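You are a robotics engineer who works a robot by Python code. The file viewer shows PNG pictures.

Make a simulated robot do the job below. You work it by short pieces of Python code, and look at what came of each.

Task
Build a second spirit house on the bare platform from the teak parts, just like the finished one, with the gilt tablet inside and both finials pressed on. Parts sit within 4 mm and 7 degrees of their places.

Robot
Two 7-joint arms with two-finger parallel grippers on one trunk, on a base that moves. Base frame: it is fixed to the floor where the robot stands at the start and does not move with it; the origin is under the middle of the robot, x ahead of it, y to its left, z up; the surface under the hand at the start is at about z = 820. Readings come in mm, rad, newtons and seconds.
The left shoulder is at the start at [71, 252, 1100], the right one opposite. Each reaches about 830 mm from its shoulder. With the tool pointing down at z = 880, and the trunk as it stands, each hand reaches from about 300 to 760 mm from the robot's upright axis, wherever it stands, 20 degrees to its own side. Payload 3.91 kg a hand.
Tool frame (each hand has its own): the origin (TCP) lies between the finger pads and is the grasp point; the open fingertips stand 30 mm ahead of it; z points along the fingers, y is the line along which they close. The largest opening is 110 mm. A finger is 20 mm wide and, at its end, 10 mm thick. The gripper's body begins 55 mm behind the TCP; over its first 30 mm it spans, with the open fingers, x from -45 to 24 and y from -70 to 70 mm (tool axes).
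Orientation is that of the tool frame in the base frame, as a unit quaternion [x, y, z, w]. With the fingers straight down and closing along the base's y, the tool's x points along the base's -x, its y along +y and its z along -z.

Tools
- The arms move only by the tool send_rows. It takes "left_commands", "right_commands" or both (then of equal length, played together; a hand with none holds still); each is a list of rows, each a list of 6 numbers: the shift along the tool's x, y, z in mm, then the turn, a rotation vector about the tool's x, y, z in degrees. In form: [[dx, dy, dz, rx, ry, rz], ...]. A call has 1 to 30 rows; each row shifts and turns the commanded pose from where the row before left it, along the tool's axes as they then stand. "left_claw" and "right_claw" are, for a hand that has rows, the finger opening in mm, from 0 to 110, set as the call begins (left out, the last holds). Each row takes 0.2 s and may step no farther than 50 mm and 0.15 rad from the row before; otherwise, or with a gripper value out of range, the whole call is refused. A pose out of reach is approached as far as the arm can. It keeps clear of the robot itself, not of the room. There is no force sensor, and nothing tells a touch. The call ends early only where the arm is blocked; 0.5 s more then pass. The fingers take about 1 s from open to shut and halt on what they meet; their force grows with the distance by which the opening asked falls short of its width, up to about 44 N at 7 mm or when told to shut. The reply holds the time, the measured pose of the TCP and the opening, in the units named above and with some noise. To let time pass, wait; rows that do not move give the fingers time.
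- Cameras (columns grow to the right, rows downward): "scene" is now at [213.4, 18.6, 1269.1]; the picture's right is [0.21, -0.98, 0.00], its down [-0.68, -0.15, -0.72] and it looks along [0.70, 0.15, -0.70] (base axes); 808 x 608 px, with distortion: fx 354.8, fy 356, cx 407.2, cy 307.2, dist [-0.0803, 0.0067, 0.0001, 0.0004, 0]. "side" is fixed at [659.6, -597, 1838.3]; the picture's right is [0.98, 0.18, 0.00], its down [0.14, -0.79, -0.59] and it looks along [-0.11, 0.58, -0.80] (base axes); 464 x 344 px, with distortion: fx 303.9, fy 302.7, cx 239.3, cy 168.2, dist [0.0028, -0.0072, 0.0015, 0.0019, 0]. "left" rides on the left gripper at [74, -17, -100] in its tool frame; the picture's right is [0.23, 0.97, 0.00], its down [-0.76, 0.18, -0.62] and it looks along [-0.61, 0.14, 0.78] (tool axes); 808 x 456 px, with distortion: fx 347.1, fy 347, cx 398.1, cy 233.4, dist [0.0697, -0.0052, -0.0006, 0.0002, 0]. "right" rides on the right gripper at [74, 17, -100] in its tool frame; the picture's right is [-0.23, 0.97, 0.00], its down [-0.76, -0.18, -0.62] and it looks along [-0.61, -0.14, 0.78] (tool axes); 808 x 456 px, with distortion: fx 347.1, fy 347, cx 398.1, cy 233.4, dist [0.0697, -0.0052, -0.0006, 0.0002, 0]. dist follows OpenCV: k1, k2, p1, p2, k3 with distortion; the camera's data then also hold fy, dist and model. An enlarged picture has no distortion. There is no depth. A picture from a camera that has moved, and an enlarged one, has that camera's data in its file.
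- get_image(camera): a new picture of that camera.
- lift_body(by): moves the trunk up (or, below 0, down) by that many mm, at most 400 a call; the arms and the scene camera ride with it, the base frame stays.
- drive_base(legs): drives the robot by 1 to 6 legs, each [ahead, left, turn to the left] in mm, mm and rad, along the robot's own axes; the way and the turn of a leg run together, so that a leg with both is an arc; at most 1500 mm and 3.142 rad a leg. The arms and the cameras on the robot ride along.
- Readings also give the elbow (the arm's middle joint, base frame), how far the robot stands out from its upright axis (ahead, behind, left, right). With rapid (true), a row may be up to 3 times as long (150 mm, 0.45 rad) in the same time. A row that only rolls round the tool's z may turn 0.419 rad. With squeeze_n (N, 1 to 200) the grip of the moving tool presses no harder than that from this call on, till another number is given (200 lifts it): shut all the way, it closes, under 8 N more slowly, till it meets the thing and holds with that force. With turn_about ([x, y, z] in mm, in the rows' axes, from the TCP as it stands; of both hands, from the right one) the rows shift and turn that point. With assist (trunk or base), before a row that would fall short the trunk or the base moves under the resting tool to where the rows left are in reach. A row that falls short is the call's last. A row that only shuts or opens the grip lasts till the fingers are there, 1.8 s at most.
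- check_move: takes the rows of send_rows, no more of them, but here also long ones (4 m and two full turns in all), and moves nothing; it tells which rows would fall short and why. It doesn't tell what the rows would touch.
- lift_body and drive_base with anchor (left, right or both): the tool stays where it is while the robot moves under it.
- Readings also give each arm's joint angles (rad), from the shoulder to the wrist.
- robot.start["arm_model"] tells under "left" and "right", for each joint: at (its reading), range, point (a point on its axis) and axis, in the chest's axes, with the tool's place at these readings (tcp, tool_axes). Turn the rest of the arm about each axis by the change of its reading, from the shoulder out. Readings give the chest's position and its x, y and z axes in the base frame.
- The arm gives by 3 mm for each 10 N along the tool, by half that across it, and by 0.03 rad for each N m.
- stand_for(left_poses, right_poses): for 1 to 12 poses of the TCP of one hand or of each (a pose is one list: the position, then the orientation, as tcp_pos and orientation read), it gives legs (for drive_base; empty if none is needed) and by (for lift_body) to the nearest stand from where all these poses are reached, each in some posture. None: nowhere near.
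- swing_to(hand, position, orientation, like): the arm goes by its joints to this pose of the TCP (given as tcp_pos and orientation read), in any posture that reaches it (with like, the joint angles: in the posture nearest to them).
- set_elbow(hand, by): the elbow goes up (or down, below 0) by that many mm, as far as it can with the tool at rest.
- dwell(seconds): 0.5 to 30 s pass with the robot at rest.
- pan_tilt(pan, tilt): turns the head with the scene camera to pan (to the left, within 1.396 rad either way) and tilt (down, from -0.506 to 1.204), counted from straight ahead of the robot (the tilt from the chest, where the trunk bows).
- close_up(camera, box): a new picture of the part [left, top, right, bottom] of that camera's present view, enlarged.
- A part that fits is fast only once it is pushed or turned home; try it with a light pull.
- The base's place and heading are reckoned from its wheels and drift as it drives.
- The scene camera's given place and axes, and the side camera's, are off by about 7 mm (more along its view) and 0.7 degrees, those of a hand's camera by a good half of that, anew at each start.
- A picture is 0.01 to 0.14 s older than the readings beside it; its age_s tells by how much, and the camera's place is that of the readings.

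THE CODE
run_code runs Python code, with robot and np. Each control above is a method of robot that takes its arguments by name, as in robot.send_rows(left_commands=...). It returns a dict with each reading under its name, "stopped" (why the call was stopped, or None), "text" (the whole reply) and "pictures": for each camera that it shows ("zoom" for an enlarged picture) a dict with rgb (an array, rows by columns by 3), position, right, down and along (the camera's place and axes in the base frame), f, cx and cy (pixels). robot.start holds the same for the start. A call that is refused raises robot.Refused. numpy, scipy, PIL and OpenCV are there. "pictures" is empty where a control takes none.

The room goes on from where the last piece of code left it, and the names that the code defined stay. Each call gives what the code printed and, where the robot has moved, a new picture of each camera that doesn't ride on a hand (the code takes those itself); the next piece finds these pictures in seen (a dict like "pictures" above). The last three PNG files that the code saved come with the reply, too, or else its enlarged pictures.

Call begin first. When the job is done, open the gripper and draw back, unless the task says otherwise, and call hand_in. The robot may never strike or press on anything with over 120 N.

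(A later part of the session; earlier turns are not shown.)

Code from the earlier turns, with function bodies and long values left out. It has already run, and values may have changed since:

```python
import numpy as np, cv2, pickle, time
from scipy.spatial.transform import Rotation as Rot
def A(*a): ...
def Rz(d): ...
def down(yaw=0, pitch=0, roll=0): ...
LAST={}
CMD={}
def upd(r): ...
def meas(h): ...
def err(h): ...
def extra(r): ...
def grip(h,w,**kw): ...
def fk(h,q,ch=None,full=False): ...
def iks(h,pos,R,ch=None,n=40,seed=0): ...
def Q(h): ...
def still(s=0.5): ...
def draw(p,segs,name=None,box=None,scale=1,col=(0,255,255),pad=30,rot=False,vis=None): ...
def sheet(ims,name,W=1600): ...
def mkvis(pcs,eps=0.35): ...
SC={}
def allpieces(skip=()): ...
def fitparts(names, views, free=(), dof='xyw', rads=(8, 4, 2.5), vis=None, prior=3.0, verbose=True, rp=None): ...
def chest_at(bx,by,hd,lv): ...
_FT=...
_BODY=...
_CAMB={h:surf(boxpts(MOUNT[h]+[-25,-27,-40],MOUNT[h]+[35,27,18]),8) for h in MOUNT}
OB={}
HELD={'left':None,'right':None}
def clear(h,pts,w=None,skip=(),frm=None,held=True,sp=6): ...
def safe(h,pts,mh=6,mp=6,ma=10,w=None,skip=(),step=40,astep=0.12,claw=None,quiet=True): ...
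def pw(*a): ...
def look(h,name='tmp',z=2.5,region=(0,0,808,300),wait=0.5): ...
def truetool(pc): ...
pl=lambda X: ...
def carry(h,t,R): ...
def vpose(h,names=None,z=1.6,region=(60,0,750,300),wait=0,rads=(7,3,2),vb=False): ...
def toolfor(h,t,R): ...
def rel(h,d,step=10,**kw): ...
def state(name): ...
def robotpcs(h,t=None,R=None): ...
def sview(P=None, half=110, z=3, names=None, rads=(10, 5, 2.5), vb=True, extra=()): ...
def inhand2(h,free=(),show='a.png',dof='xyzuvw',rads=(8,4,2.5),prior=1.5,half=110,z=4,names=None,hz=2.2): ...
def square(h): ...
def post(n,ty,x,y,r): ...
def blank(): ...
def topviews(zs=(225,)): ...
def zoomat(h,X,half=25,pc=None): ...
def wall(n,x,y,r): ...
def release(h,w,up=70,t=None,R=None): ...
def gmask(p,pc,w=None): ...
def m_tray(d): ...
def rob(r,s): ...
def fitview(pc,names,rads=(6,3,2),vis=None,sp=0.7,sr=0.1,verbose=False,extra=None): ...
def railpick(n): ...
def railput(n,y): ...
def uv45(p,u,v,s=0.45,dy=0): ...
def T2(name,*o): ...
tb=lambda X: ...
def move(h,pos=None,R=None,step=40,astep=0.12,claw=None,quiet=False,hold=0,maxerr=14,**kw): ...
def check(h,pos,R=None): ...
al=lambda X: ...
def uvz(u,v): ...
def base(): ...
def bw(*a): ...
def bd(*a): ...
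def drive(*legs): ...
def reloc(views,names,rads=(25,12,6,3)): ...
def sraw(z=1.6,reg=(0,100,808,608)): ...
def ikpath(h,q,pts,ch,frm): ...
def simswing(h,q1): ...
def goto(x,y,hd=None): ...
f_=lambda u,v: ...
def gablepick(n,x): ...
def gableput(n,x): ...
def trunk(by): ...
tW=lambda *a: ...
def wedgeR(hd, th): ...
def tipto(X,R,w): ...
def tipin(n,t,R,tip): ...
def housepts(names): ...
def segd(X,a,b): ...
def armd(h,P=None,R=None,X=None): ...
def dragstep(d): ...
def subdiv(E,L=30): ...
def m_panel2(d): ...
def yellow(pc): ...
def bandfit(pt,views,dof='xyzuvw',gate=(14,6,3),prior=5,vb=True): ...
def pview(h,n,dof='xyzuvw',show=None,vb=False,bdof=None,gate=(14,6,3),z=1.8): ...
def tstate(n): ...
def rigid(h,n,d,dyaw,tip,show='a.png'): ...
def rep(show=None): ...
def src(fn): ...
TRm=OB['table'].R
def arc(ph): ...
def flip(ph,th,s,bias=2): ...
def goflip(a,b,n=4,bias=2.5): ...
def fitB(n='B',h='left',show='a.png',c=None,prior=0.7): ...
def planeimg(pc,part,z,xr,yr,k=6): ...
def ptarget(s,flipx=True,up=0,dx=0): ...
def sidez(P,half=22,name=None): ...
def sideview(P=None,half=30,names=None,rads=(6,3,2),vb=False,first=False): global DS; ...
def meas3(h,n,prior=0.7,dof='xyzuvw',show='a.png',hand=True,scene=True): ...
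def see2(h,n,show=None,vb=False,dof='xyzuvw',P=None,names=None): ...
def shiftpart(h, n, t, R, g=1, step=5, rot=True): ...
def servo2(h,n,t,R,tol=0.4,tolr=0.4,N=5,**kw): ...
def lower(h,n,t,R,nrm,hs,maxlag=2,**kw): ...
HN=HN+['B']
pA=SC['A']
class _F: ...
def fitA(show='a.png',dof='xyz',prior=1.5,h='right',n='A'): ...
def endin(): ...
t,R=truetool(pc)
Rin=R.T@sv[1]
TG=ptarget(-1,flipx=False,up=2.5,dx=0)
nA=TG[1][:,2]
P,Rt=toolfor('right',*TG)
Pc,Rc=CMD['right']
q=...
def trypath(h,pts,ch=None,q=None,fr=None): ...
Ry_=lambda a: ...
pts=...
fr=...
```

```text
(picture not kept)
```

```python
pts[4]=(tW(0,-880,350),pts[4][1]); pts[5]=(tW(20,-770,370),pts[5][1])
for a_ in pts[:2]:
    safe('right',[a_],step=15,astep=0.05); print(Q('right'),tb(np.array(LAST['right_elbow'])),err('right'),LAST['right_opening'])
for o_ in trypath('right',pts[2:]+[(P,Rt)]): print('  ',o_)
print(check('right',pts[2:]+[(P,Rt)])); blank()
```

```text
[-1.07  1.4   1.05  2.14  2.89  0.43  0.14] [ -471.53 -1281.15   338.12] (array([-0.38,  0.64, -1.28]), array([ 0.21, -0.15, -0.09])) 5.2
NO: right hand would fall short: row 1, 2, 3, 4, 5 (row 1: joint 1, 5 at its end (1 is at the shoulder); short by 26.0 mm and 0.105 rad; another posture of the arm reaches the last pose; with assist the robot looks for a place from which the rows are in reach)
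Traceback (most recent call last):
  File "code157", line 3, in <module>
    safe('right',[a_],step=15,astep=0.05); print(Q('right'),tb(np.array(LAST['right_elbow'])),err('right'),LAST['right_opening'])
    ~~~~^^^^^^^^^^^^^^^^^^^^^^^^^^^^^^^^^
Halt: right hand would fall short: row 1, 2, 3, 4, 5 (row 1: joint 1, 5 at its end (1 is at the shoulder); short by 26.0 mm and 0.105 rad; another posture of the arm reaches the last pose; with assist the robot looks for a place from which the rows are in reach)
at 949 s; pictures: scene, side
```

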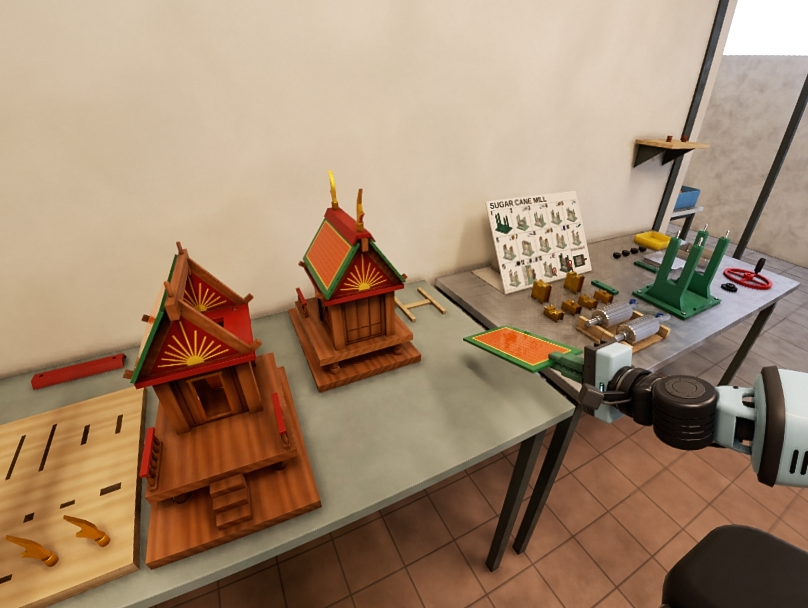

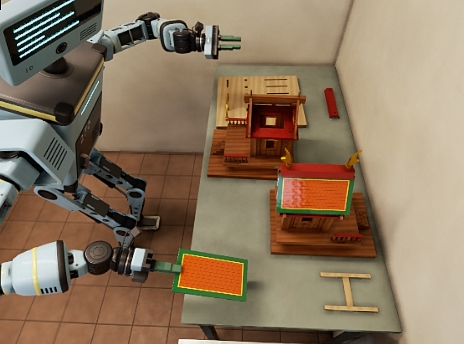

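```python
trunk(60); t,R=meas('right'); carry('right',t,R); q0=Q('right'); print(q0)
def jpath(h,qs,n=4):
    out=[]
    for a_,b_ in zip(qs[:-1],qs[1:]):
        for k in range(1,n+1): out.append(fk(h,np.array(a_)+(np.array(b_)-np.array(a_))*k/n))
    p0,R0_=fk(h,qs[0]); dp=CMD[h][0]-p0; dR=CMD[h][1]@R0_.T
    return [(p+dp,dR@R_) for p,R_ in out]
qs=[q0,np.r_[q0[:4],2.75,-0.05,0.14],np.r_[-0.6,1.45,0.55,2.14,2.6,-0.5,0.0],np.r_[-0.1,1.5,0.15,2.1,1.8,-0.7,-0.4]]
pts=jpath('right',qs,2)
for p,R_ in pts: print(tb(p),'far end',tb(p+R_[:,2]*225))
print(clear('right',pts)); print(check('right',pts)); blank()
```

```text
trunk None  [-496.0, 18.0] [-122.7, 67.8, 1246.6] [ 440.   439.4 1256.7] [ 410.1 -354.3 1049.2]
[-1.17  1.52  0.94  2.04  2.86  0.44  0.23]
[  -26.27 -1144.25   222.09] far end [  179.17 -1094.19   145.19]
[  -45.12 -1102.8    215.23] far end [  138.05 -1003.65   130.17]
[  -67.14 -1055.79   246.16] far end [  89.4  -912.3   171.85]
[  -98.51 -1012.59   271.25] far end [  19.67 -833.71  203.08]
[  -94.06 -1023.09   249.01] far end [  13.33 -860.09  137.14]
[  -77.65 -1057.83   232.45] far end [  35.79 -936.8    80.44]
{'hand': (40, None), 'held': (36.9, 'table'), 'arm': (42, None)}
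every row is in reach
at 950 s; pictures: scene, side, a.png
```

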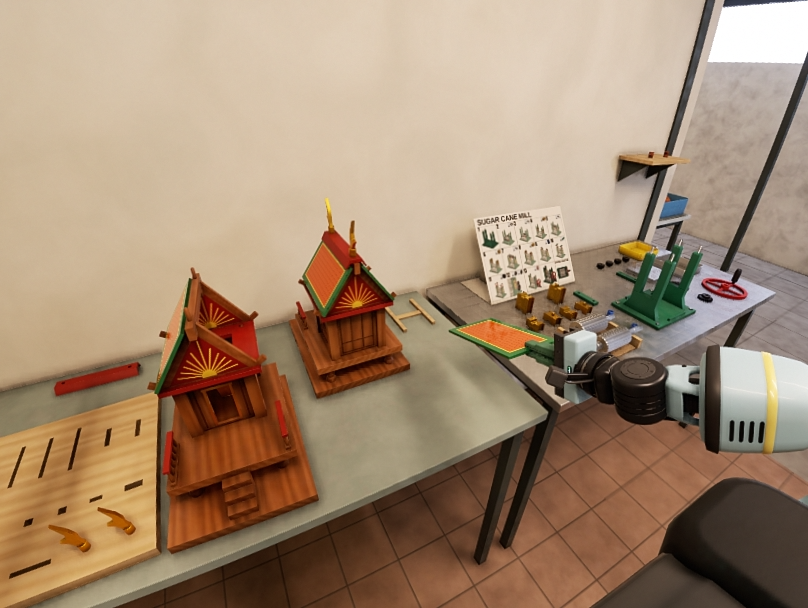

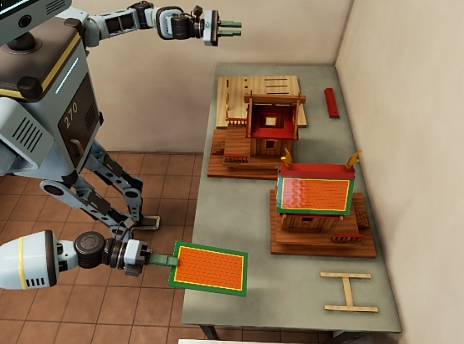

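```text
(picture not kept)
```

```python
for a_ in pts[:4]:
    safe('right',[a_],step=15,astep=0.06); print(Q('right'),tb(np.array(LAST['right_elbow'])),LAST['right_opening'])
blank()
```

```text
[-1.17  1.51  0.95  2.05  2.86  0.2   0.12] [ -469.65 -1281.42   407.62] 5.2
[-1.09  1.52  0.85  2.04  2.77 -0.05  0.12] [ -469.44 -1282.76   405.92] 5.2
[-0.98  1.49  0.83  2.09  2.72 -0.27  0.03] [ -472.89 -1283.59   402.32] 5.2
[-0.88  1.48  0.82  2.15  2.69 -0.48 -0.07] [ -473.02 -1280.94   398.42] 5.2
at 957 s; pictures: scene, side, a.png
```

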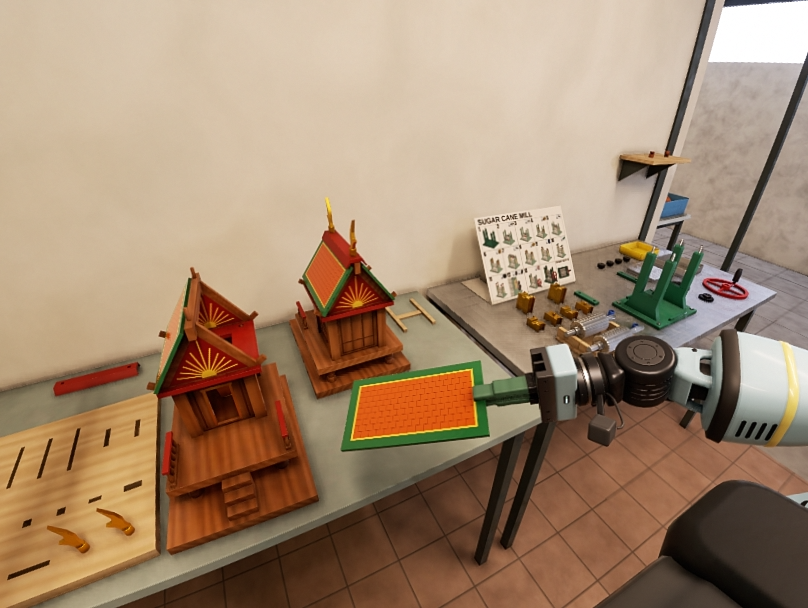

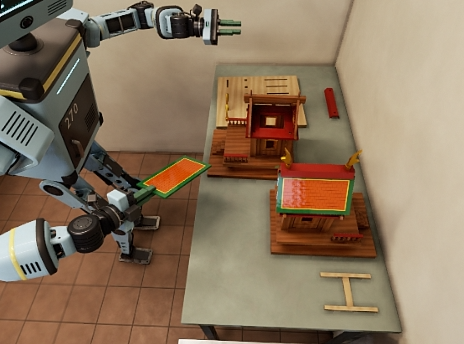

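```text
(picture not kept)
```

```python
r=upd(robot.set_elbow(hand='right',by=-150)); print(r['stopped'],extra(r),Q('right'),tb(np.array(LAST['right_elbow'])),err('right'))
Pc2,Rc2=CMD['right']; print(tb(Pc2))
def tdir(hd,th,roll): return TRm@Rz(hd)@TRm.T@Ry_(th)@Rc@Rz(roll)
print([ (r_,round(np.degrees(Rot.from_matrix(Rc2@tdir(57,17,r_).T).magnitude()))) for r_ in(-40,-20,0,20)])
pts=[(tW(-60,-980,340),tdir(50,40,-40)),(tW(-20,-920,380),tdir(25,45,-130)),(tW(-5,-850,400),tdir(8,35,-220)),(tW(15,-770,390),tdir(0,15,-290)),(pw(-170,-95,280),Rt),(P+nA*45,Rt)]
for o_ in trypath('right',pts+[(P,Rt)]): print('  ',o_)
print(check('right',pts+[(P,Rt)])); fr=CMD['right']
for a_ in pts: print(clear('right',[a_],frm=fr)); fr=a_
blank()
```

```text
None  [-0.03  1.01  0.3   2.15  1.96 -0.89  0.51] [ -486.09 -1237.26   251.32] (array([-1.56, -0.64, -1.24]), array([ 0.1 , -0.06,  0.08]))
[  -98.51 -1012.59   271.25]
[(-40, 28), (-20, 8), (0, 12), (20, 32)]
   ([0.83, 1.21, -0.31, 2.19, 1.59, -1.14, 0.76], [-380.0, -1258.0, 333.0])
   ([1.34, 0.91, -0.71, 2.21, 1.14, -1.52, -0.08], [-267.0, -1202.0, 348.0])
   ([1.67, 0.73, -1.13, 2.24, 0.8, -1.62, -1.09], [-209.0, -1154.0, 403.0])
   ([1.92, 0.46, -1.65, 2.17, 0.37, -1.67, -1.81], [-165.0, -1075.0, 463.0])
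   ([1.89, 0.27, -1.89, 1.79, 0.02, -1.51, -1.88], [-146.0, -1018.0, 447.0])
   ([1.78, 0.18, -1.94, 1.51, -0.07, -1.36, -1.81], [-140.0, -986.0, 409.0])
   ([1.72, 0.06, -1.95, 1.38, -0.08, -1.35, -1.79], [-139.0, -947.0, 389.0])
every row is in reach
{'hand': (40, None), 'held': (40, None), 'arm': (42, None)}
{'hand': (40, None), 'held': (40, None), 'arm': (42, None)}
{'hand': (40, None), 'held': (40, None), 'arm': (42, None)}
{'hand': (40, None), 'held': (40, None), 'arm': (42, None)}
{'hand': (40, None), 'held': (40, None), 'arm': (42, None)}
{'hand': (29.4, 'G2'), 'held': (26.2, 'G1'), 'arm': (42, None)}
at 959 s; pictures: scene, side, a.png
```

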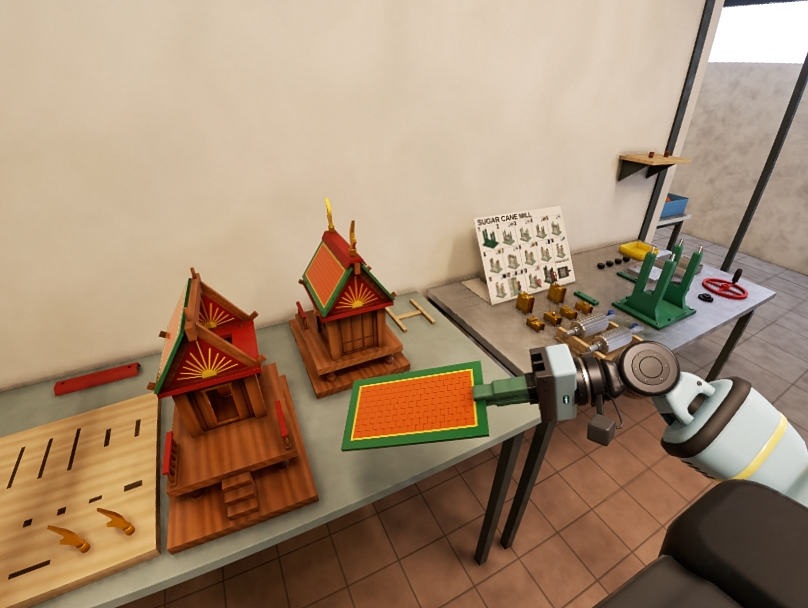

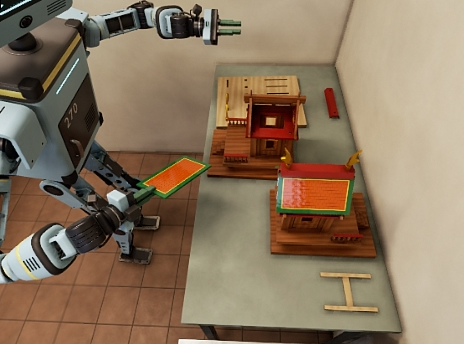

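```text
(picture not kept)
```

```python
upd(robot.pan_tilt(pan=0.08,tilt=0.5))
for a_ in pts[:5]:
    safe('right',[a_],step=22,astep=0.09); print(Q('right'),LAST['right_opening'])
reloc([sraw()],[k for k in SC if k not in('A','cap')],rads=(10,5,3))
TG=ptarget(-1,flipx=False,up=2.5,dx=0); nA=TG[1][:,2]
pc,ps=inhand2('right',rads=(8,4,2.5),prior=0.7,half=100,z=4); t,R=truetool(pc); print('end',(pA.t+pA.R@A(-105,0,3)-t)@R)
```

```text
[ 0.81  1.21 -0.3   2.2   1.59 -1.14  0.76] 5.2
[ 1.33  0.91 -0.69  2.22  1.14 -1.52 -0.08] 5.2
[ 1.66  0.72 -1.12  2.24  0.8  -1.62 -1.1 ] 5.2
[ 1.92  0.46 -1.64  2.17  0.37 -1.68 -1.82] 5.2
[ 1.89  0.28 -1.89  1.8   0.02 -1.51 -1.89] 5.2
reloc [ 0.51 -0.18  0.22  0.06] n 806 med 0.42
reloc [-0.28  0.06 -0.18 -0.04] n 794 med 0.23
reloc [-0.22 -0.06  0.2  -0.01] n 758 med 0.20
view [-0.63 -1.03 -0.43 -0.12 -0.11  0.03] n 1210 med 0.37 in 0.74
view [-0.18  0.41 -0.27 -0.06  0.02  0.06] n 810 med 0.31 in 0.90
['A'] n 566 med 0.33 in 0.88 {} sd [0.28 0.05 0.08 0.03 0.03 0.02]
in hand [ -0.21  -3.58 119.34] change [ 0.71 -0.44 -0.35] [0.06 0.26 0.04]
end [-0.08 -0.33 14.35]
at 974 s; pictures: scene, side, a.png
```

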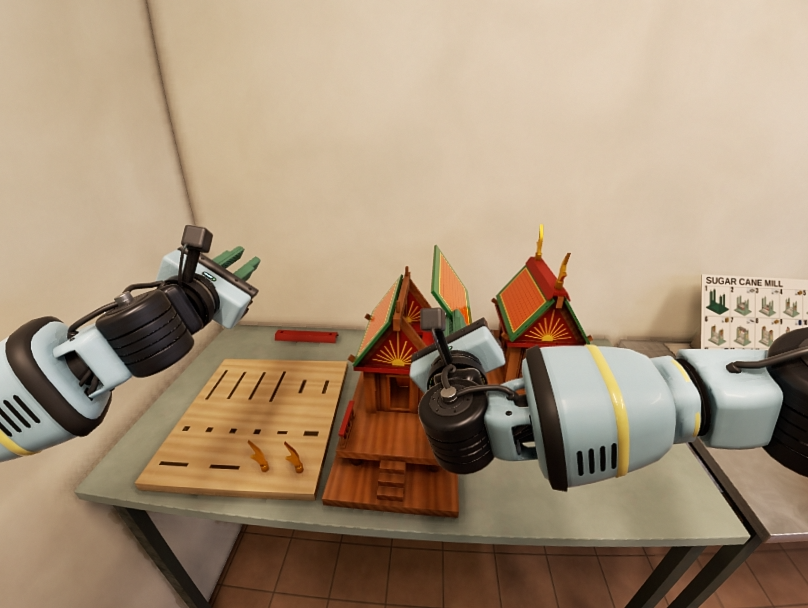

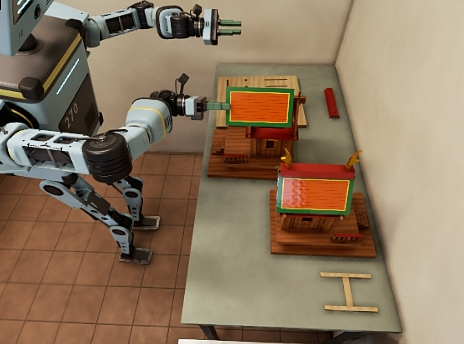

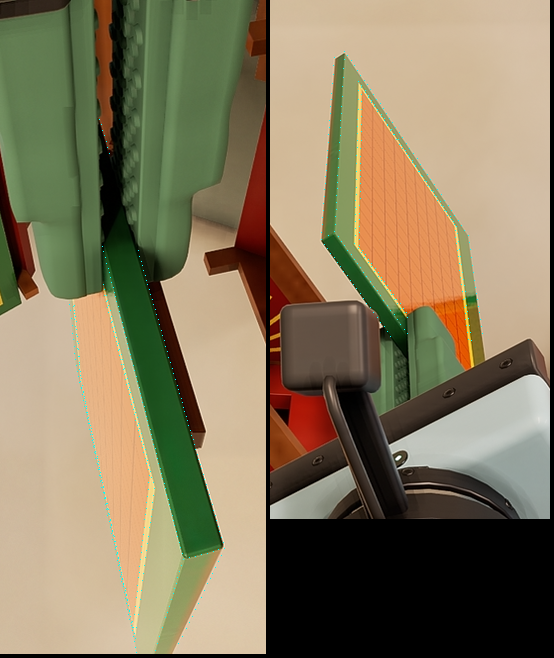

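```python
P,Rt=toolfor('right',*TG); print(safe('right',[(P+nA*55,Rt),(P+nA*27,Rt)],step=15)); t,R,pc=vpose('right')
def see2(h,n,show=None,vb=False,dof='xyzuvw',P=None,names=None,half=36,Ps=None):
    p=SC[n]; P=pw(0,0,195) if P is None else P; names=names or HN
    sd=sideview(pw(0,-20,160) if Ps is None else Ps,half,names=names,vb=vb); ps=sview(P,90,4.5,names+['Mplat','MA','MB'],vb=vb); vs=[sd,ps]
    vis=mkvis(allpieces()+robotpcs(h))
    s=fitparts([n],vs,[],dof,(4,2.5),vis=vis,prior=1.0,verbose=vb)
    if show: sheet([draw(v,np.concatenate([SC[k].edges() for k in(n,'G1','G2','beam','PL')]),box='auto' if v['cam']=='scene' else None,vis=vis,pad=30,scale=(1.6 if v['cam']=='side' else 1)) for v in vs],show)
    return (np.abs(s.fun)<0.63).mean()
print(state('A')); see2('right','A',vb=True,show='a.png'); print(state('A'),pl(TG[0]+nA*27))
```

```text
{'hand': (17.8, 'G2'), 'held': (11.2, 'G1'), 'arm': (42, None)}
(array([  0.44, -63.68, 212.07]), array([54.79, -0.3 ,  0.2 ]))
view [ 0.01  0.21 -0.28 -0.01  0.01  0.01] n 283 med 0.26 in 0.89
view [ 0.1   0.62  0.54 -0.08  0.07  0.05] n 617 med 0.19 in 0.92
['A'] n 460 med 0.16 in 0.98 {} sd [0.09 0.06 0.1  0.08 0.08 0.05]
(array([ -0.89, -63.45, 211.73]), array([55.  , -0.13,  0.11])) [ -0.   -64.95 209.86]
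at 976 s; pictures: scene, side, a.png
```

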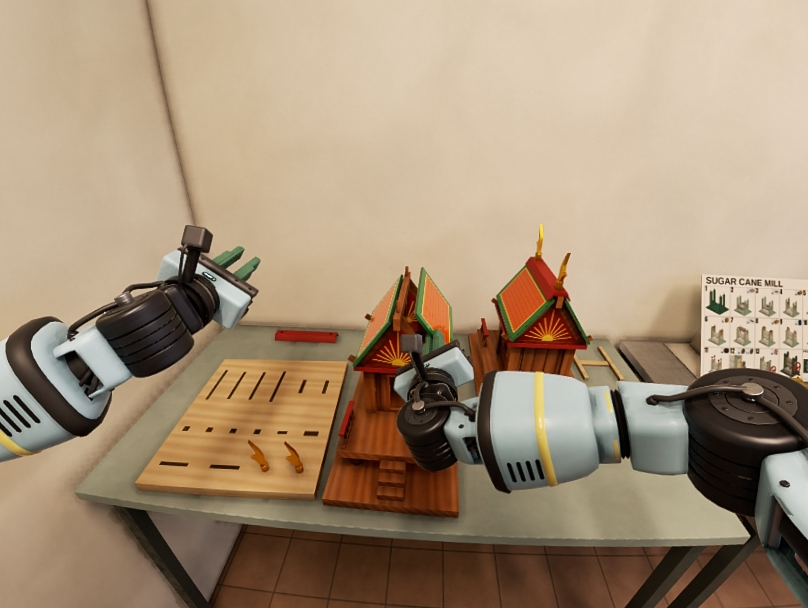

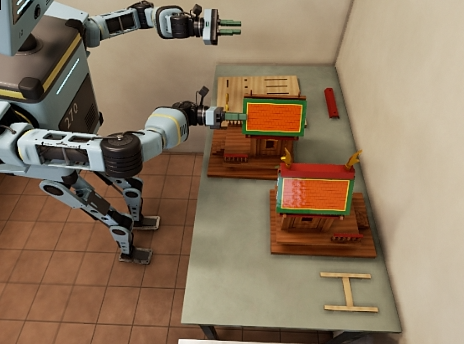

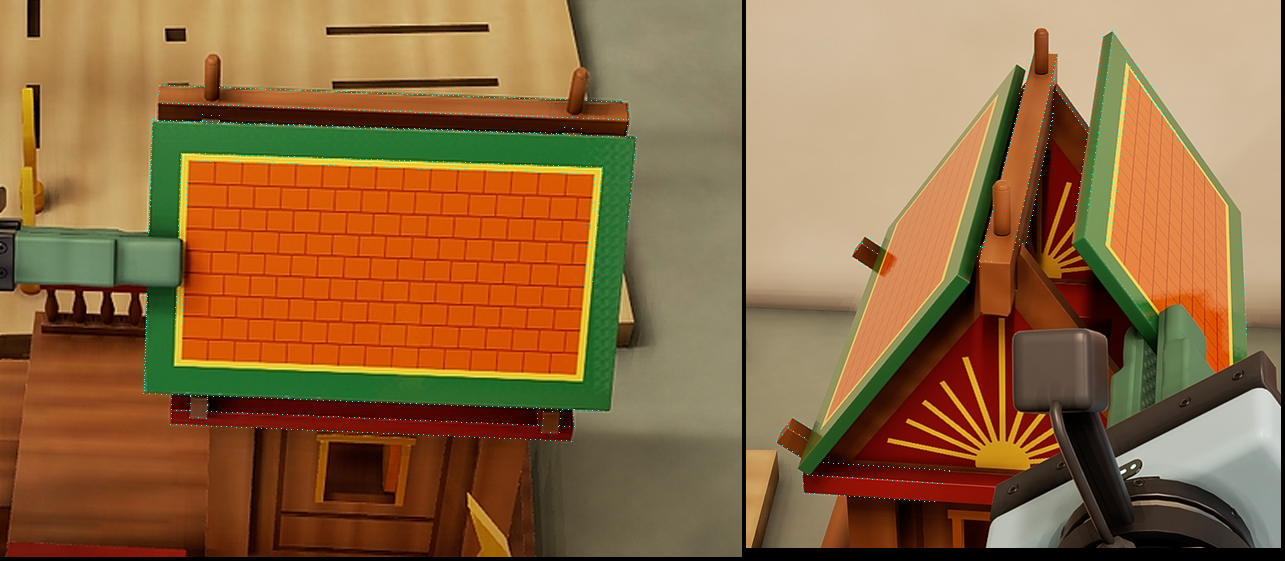

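```python
shiftpart('right','A',TG[0]+nA*20,TG[1]); see2('right','A'); shiftpart('right','A',TG[0]+nA*13,TG[1]); servo2('right','A',TG[0]+nA*13,TG[1],N=4)
e=(pA.t-TG[0]-nA*13)@TG[1]; print(e)
if abs(e[0])<0.8 and abs(e[1])<1.2: print(lower('right','A',*TG,nA,[9,6,3,1],show='a.png'))
```

```text
off [-0.86  0.02 -0.21] tilt [-0.18 -0.15  0.17] 0.98
  off [-0.75 -0.1   0.24] tilt [-0.2  -0.14  0.15] 0.98
  off [ 0.38 -0.27  0.28] tilt [-0.15 -0.17  0.13] 0.99
[0.38 0.07 0.38]
  z 9 off(part axes) [0.56 0.12 8.57] lag -0.4 tilt [-0.11 -0.17  0.16] 0.98 err [-1.61  0.78  0.63]
  z 6 off(part axes) [0.32 0.19 5.95] lag -0.1 tilt [-0.2  -0.17  0.21] 0.98 err [-2.1   0.32  0.53]
  z 3 off(part axes) [ 0.48 -0.78  3.16] lag 0.2 tilt [-0.3  -0.16  0.19] 0.98 err [-0.64 -0.82  0.56]
  z 1 off(part axes) [-0.26  0.01  0.44] lag -0.6 tilt [-0.08 -0.1   0.16] 0.99 err [-1.74 -0.18 -0.47]
True
at 982 s; pictures: scene, side, a.png
```

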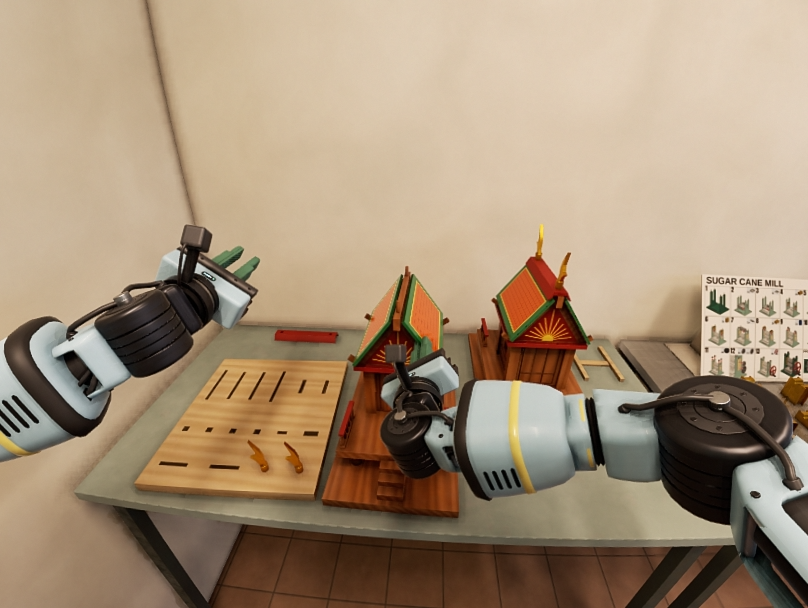

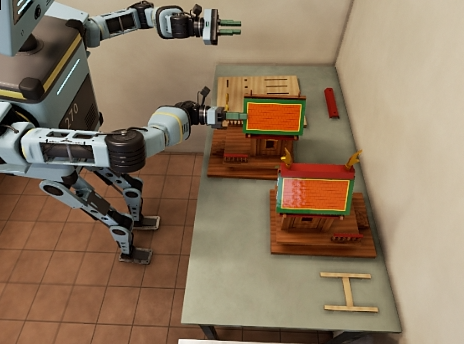

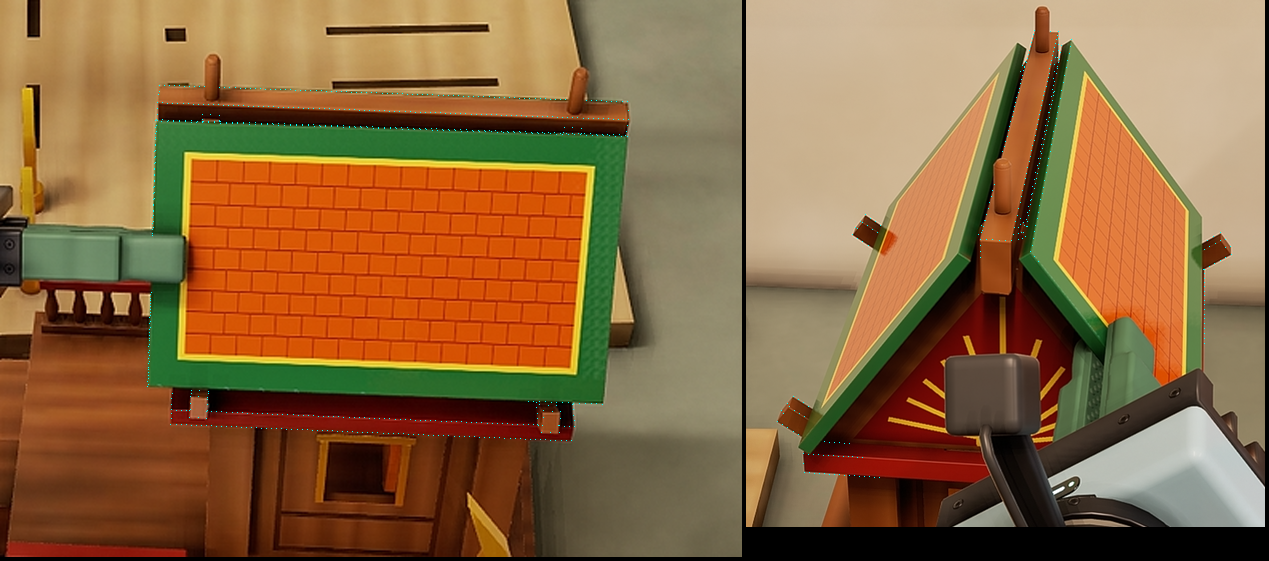

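```python
TG0=ptarget(-1,flipx=False,up=0.3); d=TG0[0]-TG[0]; rel('right',d-nA*0.3,step=2); pA.t=pA.t+d
see2('right','A'); print((pA.t-TG0[0])@TG0[1],err('right'))
grip('right',18); HELD['right']=None; still(0.5); see2('right','A'); print(*state('A'))
rel('right',-CMD['right'][1][:,2]*22,step=6); rel('right',-CMD['right'][1][:,2]*30+nA*20,step=12)
see2('right','A',show='a.png'); print(*state('A')); LOOSE={'cap'}; HN=HN+['A']
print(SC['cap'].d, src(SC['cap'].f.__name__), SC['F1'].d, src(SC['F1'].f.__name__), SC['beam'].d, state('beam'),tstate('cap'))
```

```text
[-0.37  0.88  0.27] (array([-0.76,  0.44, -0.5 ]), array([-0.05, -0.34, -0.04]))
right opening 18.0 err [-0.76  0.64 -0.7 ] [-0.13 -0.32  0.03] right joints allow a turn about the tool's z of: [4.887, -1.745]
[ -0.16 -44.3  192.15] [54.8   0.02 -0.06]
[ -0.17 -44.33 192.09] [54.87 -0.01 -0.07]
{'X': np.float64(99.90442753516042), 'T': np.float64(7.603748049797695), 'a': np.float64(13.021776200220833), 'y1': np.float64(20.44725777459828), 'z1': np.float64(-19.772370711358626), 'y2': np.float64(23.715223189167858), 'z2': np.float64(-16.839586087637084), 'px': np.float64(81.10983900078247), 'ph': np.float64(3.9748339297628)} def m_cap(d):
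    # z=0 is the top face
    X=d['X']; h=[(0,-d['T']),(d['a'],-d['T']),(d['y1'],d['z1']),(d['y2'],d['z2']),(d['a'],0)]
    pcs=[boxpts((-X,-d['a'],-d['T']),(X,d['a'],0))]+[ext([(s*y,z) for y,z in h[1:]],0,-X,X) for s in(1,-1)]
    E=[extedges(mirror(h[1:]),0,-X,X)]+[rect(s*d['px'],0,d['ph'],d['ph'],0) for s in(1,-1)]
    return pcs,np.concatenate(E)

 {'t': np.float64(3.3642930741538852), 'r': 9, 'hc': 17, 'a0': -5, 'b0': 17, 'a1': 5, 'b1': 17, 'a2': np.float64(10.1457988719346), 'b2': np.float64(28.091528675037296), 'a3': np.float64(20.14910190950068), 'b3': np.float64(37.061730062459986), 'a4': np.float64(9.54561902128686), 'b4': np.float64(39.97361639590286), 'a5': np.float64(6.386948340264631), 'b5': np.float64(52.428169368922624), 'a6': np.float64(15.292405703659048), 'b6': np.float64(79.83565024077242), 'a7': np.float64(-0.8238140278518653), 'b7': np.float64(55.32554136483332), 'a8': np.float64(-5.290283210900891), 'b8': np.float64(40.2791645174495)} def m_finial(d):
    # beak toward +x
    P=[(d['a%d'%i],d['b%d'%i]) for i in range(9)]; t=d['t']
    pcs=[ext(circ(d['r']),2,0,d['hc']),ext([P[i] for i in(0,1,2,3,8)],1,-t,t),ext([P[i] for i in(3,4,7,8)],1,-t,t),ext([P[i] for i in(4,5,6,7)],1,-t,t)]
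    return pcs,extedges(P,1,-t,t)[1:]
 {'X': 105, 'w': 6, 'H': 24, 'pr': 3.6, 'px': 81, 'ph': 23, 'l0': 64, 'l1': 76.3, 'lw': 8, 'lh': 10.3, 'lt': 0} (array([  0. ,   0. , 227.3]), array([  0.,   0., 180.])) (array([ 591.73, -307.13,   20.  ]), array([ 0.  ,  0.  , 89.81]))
at 986 s; pictures: scene, side, a.png
```

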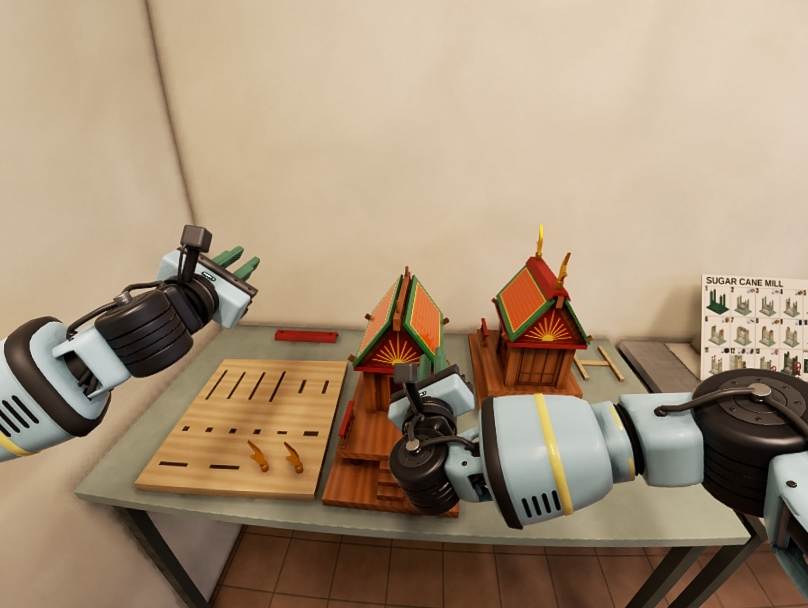

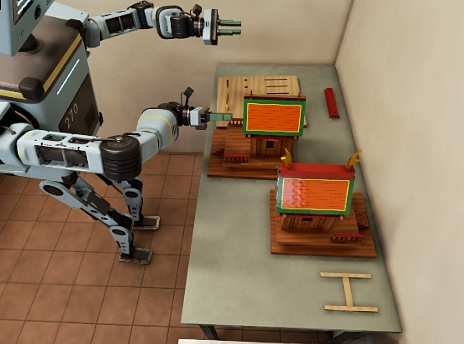

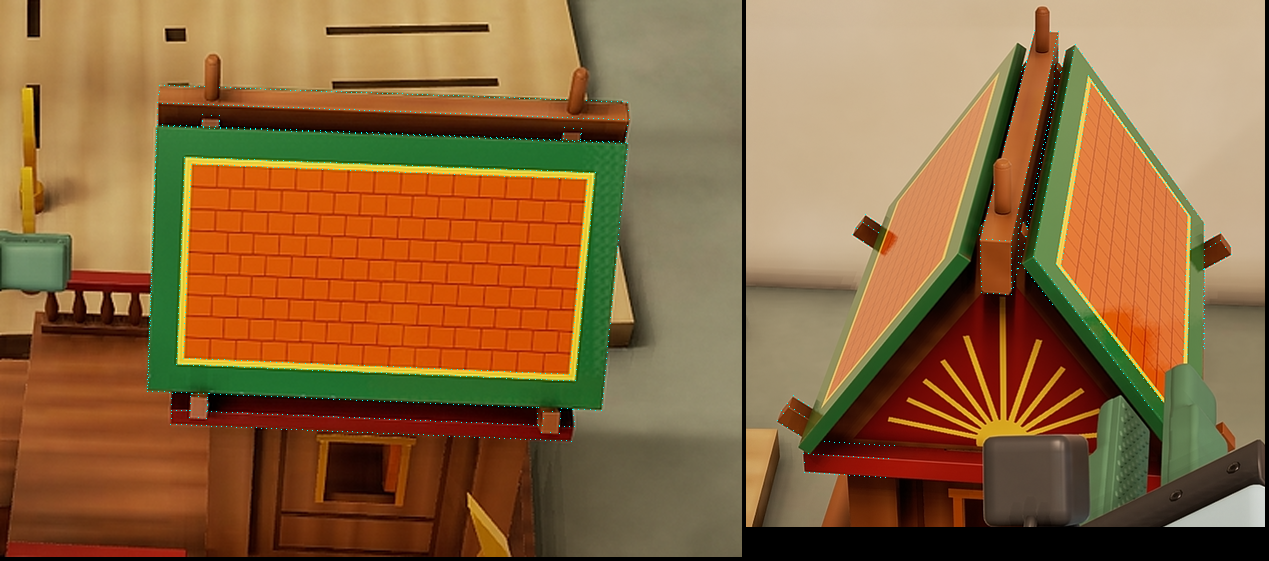

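```python
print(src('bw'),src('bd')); print('tray',np.vstack([tb(p) if p.ndim==1 else np.array([tb(x) for x in p]) for p in SC['tray'].pieces()]).max(0),[k for k in OB])
for k in OB: 
    X=np.array([tb(x) for p in OB[k].pieces() for x in p]); print(k,X.min(0).round(),X.max(0).round())
print(_BODY.min(0),_BODY.max(0),_FT.min(0),_FT.max(0),_CAMB['left'].min(0),_CAMB['left'].max(0))
TY0=8.65
def standT(x,y,hd): p=tW(x,y,0); return p[0],p[1],hd+np.degrees(np.arctan2(TRm[1,0],TRm[0,0]))
for b in[(-145,-661,-10),(-145,-600,-10),(-160,-600,-20),(-175,-580,-30)]:
    for yaw_ in(90,-90):
        Rg=TRm@down(yaw_); Pg=tW(565,-307,31.5); o_=iks('left',Pg,Rg,chest_at(*standT(*b),0),n=16)
        print(b,yaw_,[(round(m,2),q.round(1).tolist(),tb(e).round().tolist()) for m,q,e in o_[:2]])
blank()
```

```text
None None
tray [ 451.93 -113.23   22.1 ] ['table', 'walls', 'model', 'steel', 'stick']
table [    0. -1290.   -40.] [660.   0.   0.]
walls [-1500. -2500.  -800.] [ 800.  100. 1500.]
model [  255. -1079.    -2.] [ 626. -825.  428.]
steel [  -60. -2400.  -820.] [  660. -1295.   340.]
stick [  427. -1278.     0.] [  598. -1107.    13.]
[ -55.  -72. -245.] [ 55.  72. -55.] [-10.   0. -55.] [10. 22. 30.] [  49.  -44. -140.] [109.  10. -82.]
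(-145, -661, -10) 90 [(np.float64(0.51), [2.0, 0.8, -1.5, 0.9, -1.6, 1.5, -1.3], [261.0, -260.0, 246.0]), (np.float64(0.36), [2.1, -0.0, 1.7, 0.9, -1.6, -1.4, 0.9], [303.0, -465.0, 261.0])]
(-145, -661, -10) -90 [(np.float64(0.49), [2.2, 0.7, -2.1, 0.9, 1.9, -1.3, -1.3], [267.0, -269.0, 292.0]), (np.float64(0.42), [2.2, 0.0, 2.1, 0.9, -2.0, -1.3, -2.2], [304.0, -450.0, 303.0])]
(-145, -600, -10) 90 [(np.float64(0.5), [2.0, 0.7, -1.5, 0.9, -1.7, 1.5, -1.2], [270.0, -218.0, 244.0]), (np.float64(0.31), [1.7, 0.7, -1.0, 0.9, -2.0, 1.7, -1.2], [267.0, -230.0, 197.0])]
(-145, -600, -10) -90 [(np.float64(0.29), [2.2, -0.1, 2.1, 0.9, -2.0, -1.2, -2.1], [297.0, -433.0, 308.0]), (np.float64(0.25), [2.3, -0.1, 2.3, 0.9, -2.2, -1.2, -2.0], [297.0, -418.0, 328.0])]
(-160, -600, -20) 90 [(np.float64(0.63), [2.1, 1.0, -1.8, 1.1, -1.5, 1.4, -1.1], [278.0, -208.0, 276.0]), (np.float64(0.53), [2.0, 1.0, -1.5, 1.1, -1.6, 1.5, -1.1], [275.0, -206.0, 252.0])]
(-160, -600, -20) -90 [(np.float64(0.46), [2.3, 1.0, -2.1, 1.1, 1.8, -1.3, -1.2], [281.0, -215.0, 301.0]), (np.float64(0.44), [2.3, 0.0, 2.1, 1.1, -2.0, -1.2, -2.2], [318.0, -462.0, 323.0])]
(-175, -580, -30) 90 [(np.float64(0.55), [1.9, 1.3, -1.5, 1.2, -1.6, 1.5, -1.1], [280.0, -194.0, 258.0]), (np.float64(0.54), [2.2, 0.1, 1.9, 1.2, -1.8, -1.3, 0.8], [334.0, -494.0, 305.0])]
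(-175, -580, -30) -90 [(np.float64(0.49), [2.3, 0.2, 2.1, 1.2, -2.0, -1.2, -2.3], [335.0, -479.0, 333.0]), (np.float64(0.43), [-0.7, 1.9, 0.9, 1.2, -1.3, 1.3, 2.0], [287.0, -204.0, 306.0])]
at 986 s; pictures: a.png
```

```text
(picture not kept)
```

```python
Pc,Rc=CMD['right']; Rpk=TRm@down(-20)
ptsR=[(tW(40,-790,380),Ry_(25)@Rc),(tW(-40,-900,400),Rot.from_rotvec(Rot.from_matrix(Rpk@Rc.T).as_rotvec()*0.65).as_matrix()@Rc),(tW(-140,-1090,390),Rpk)]
for o_ in trypath('right',ptsR): print('  ',o_)
print(check('right',ptsR),clear('right',ptsR))
Pl,Rl=CMD['left']; Rlp=TRm@down(-80)
ptsL=[(tW(110,-400,440),Rot.from_rotvec(Rot.from_matrix(Rlp@Rl.T).as_rotvec()*0.5).as_matrix()@Rl),(tW(50,-340,400),Rlp)]
for o_ in trypath('left',ptsL): print('  ',o_)
print(check('left',ptsL),clear('left',ptsL)); blank()
```

```text
([2.01, 0.51, -1.68, 2.08, 0.6, -1.52, -2.12], [-174.0, -1090.0, 485.0])
   None
right hand would fall short: row 15, 16, 17, 18, 19, 20, 21, 22, 23, 24, 25, 26, 27, 28 (row 15: joint 3, 7 at its end (1 is at the shoulder); short by 12.0 mm and 0.122 rad; another posture of the arm reaches the last pose; with assist the robot looks for a place from which the rows are in reach) {'hand': (37.2, 'A'), 'held': (99, None), 'arm': (42, None)}
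   ([1.85, 0.68, -1.26, 1.67, 0.68, -1.89, -1.67], [-181.0, -263.0, 447.0])
   ([2.05, 0.82, -1.47, 1.29, 1.66, -1.9, -0.89], [-217.0, -226.0, 487.0])
every row is in reach {'hand': (40, None), 'held': (99, None), 'arm': (42, None)}
at 986 s; pictures: scene, side, a.png
```

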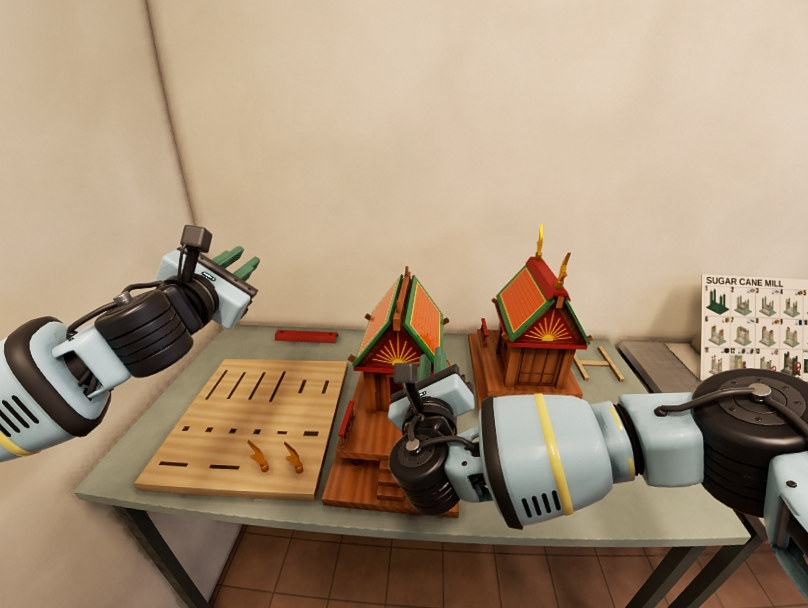

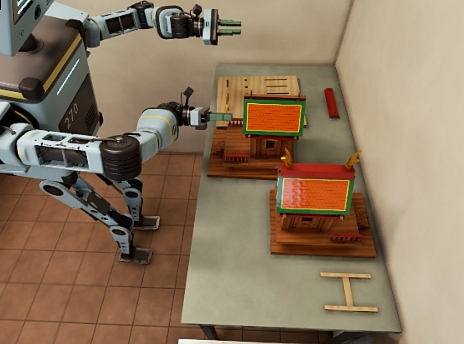

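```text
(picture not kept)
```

```python
Rpk=TRm@down(50)
Rm1=Ry_(25)@Rc@Rz(60); Rm2=Rot.from_rotvec(Rot.from_matrix(Rpk@Rm1.T).as_rotvec()*0.55).as_matrix()@Rm1
ptsR=[(tW(60,-750,330),Rc),(tW(20,-830,370),Rm1),(tW(-50,-950,380),Rm2),(tW(-140,-1090,370),Rpk)]
for o_ in trypath('right',ptsR): print('  ',o_)
print(check('right',ptsR),clear('right',ptsR))
print(safe('right',ptsR),Q('right'),tb(np.array(LAST['right_elbow'])))
print(safe('left',ptsL),Q('left'),tb(np.array(LAST['left_elbow']))); blank()
```

```text
([1.86, 0.33, -1.93, 1.96, -0.05, -1.64, -1.86], [-148.0, -1035.0, 432.0])
   ([1.68, 0.63, -1.35, 2.21, 0.45, -1.65, -1.31], [-188.0, -1127.0, 395.0])
   ([1.99, 0.84, -1.41, 2.15, 1.3, -1.91, -0.43], [-235.0, -1180.0, 475.0])
   ([2.03, 1.32, -1.4, 2.04, 1.82, -1.91, -0.12], [-370.0, -1265.0, 451.0])
every row is in reach {'hand': (38.1, 'A'), 'held': (99, None), 'arm': (42, None)}
{'hand': (38.1, 'A'), 'held': (99, None), 'arm': (42, None)} [ 2.05  1.33 -1.42  2.05  1.82 -1.9  -0.12] [ -374.09 -1266.24   453.68]
{'hand': (40, None), 'held': (99, None), 'arm': (42, None)} [ 2.    0.81 -1.39  1.28  1.62 -1.94 -0.89] [-216.36 -228.82  480.68]
at 1000 s; pictures: scene, side, a.png
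```

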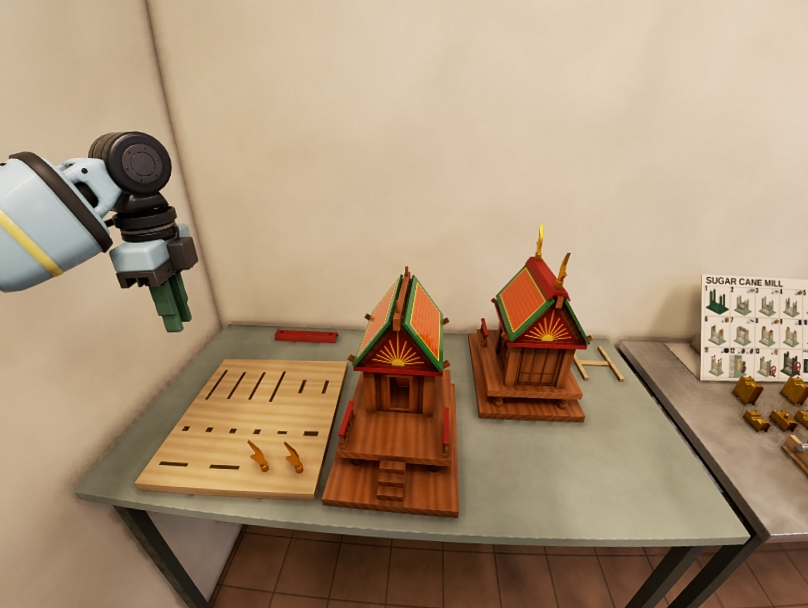

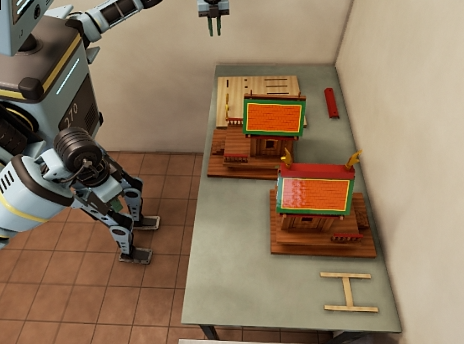

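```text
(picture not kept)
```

```python
bx,by,bh=standT(-150,-661,-11.5); print(bx,by,bh)
drive([0,0,np.radians(bh)-LAST['robot x, y, heading'][2]]); trunk(-130)
O,Rb=base(); d=A(bx,by,0)-O; d[2]=0
for h in('left','right'):
    P_,R_=meas(h); print(h,tb(P_+d),tb(np.array(LAST[h+'_elbow'])+d),clear(h,[(P_+d,R_)],frm=(P_,R_))['hand'])
blank()
```

```text
205.9608525194772 150.10421106648937 -3.363544379807008
drive None  [-124.2, 67.1, -0.068] table frame [-488.57 -696.6  -821.12] [-120.6, 67.8, 1245.8]
trunk None  [-364.0, 151.0] [-69.2, 64.8, 1110.9] [ 429.1  397.8 1096.3] [ 202.8 -341.6 1061.8]
left [ 444.43 -411.56  275.18] [ 235.11 -231.03  331.58] (40, None)
right [  116.09 -1111.64   240.68] [ -118.96 -1256.94   290.08] (40, None)
at 1003 s; pictures: scene, side, a.png
```

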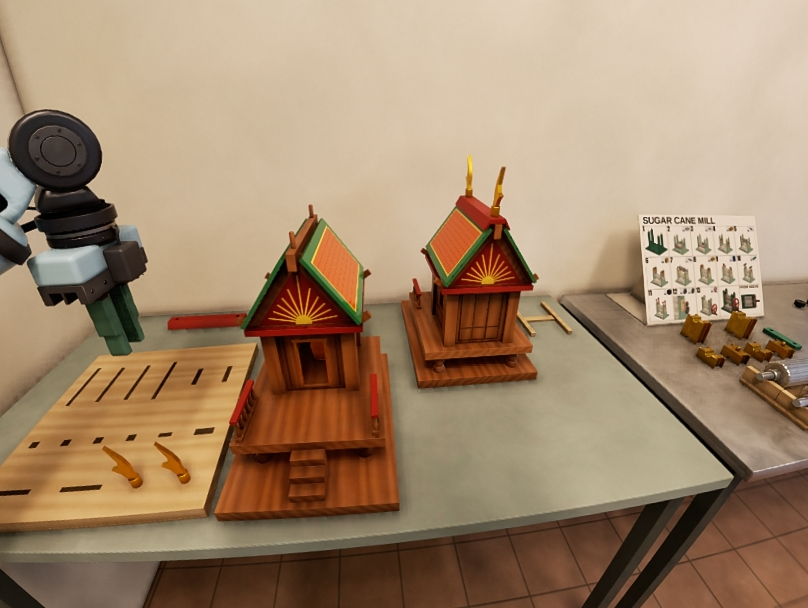

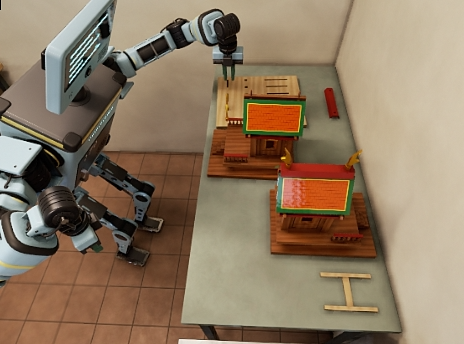

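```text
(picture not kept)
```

```python
goto(bx,by); upd(robot.pan_tilt(pan=0.3,tilt=0.6))
STN=[k for k in SC if k not in('cap',)]
reloc([sraw(),look('left')],STN); print(tb(base()[0]))
Rg=TRm@down(-90); pts=[(tW(530,-330,170),Rg),(tW(550,-307,110),Rg)]
print(safe('left',pts,claw=110),Q('left'),tb(np.array(LAST['left_elbow'])))
pc=look('left',z=2,region=(60,0,750,330)); t,R=truetool(pc); cp=SC['cap']
vis=mkvis(allpieces()+robotpcs('left',t,R)); 
for rad in(10,5,2.5): fitparts(['cap'],[pc],[],'xyzw',(rad,),vis=vis,prior=2,verbose=rad==2.5)
print(tstate('cap')); draw(pc,cp.edges(),'a.png',vis=vis,rot=True,scale=0.9);
```

```text
drive None  [208.2, 152.5, -0.065] table frame [-147.45 -658.94 -821.12] [262.5, 148.4, 1109.9]
reloc [ 4.18 -1.11 -0.28 -0.18] n 2600 med 1.60
reloc [ 0.79 -0.15  0.22  0.04] n 2665 med 0.54
reloc [ 0.07  0.01 -0.01 -0.  ] n 2648 med 0.43
reloc [-0.03  0.02  0.03 -0.01] n 2544 med 0.38
[-152.17 -658.18 -821.08]
{'hand': (33.0, 'walls'), 'held': (99, None), 'arm': (42, None)} [ 2.08  0.87 -1.49  0.96  1.52 -1.64 -1.28] [ 248.52 -246.18  282.52]
['cap'] n 4 med 0.00 in 1.00 {} sd [1.4 1.4 1.4 1.4]
(array([ 591.73, -307.13,   20.  ]), array([ 0.  ,  0.  , 89.81]))
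at 1010 s; pictures: scene, side, a.png
```

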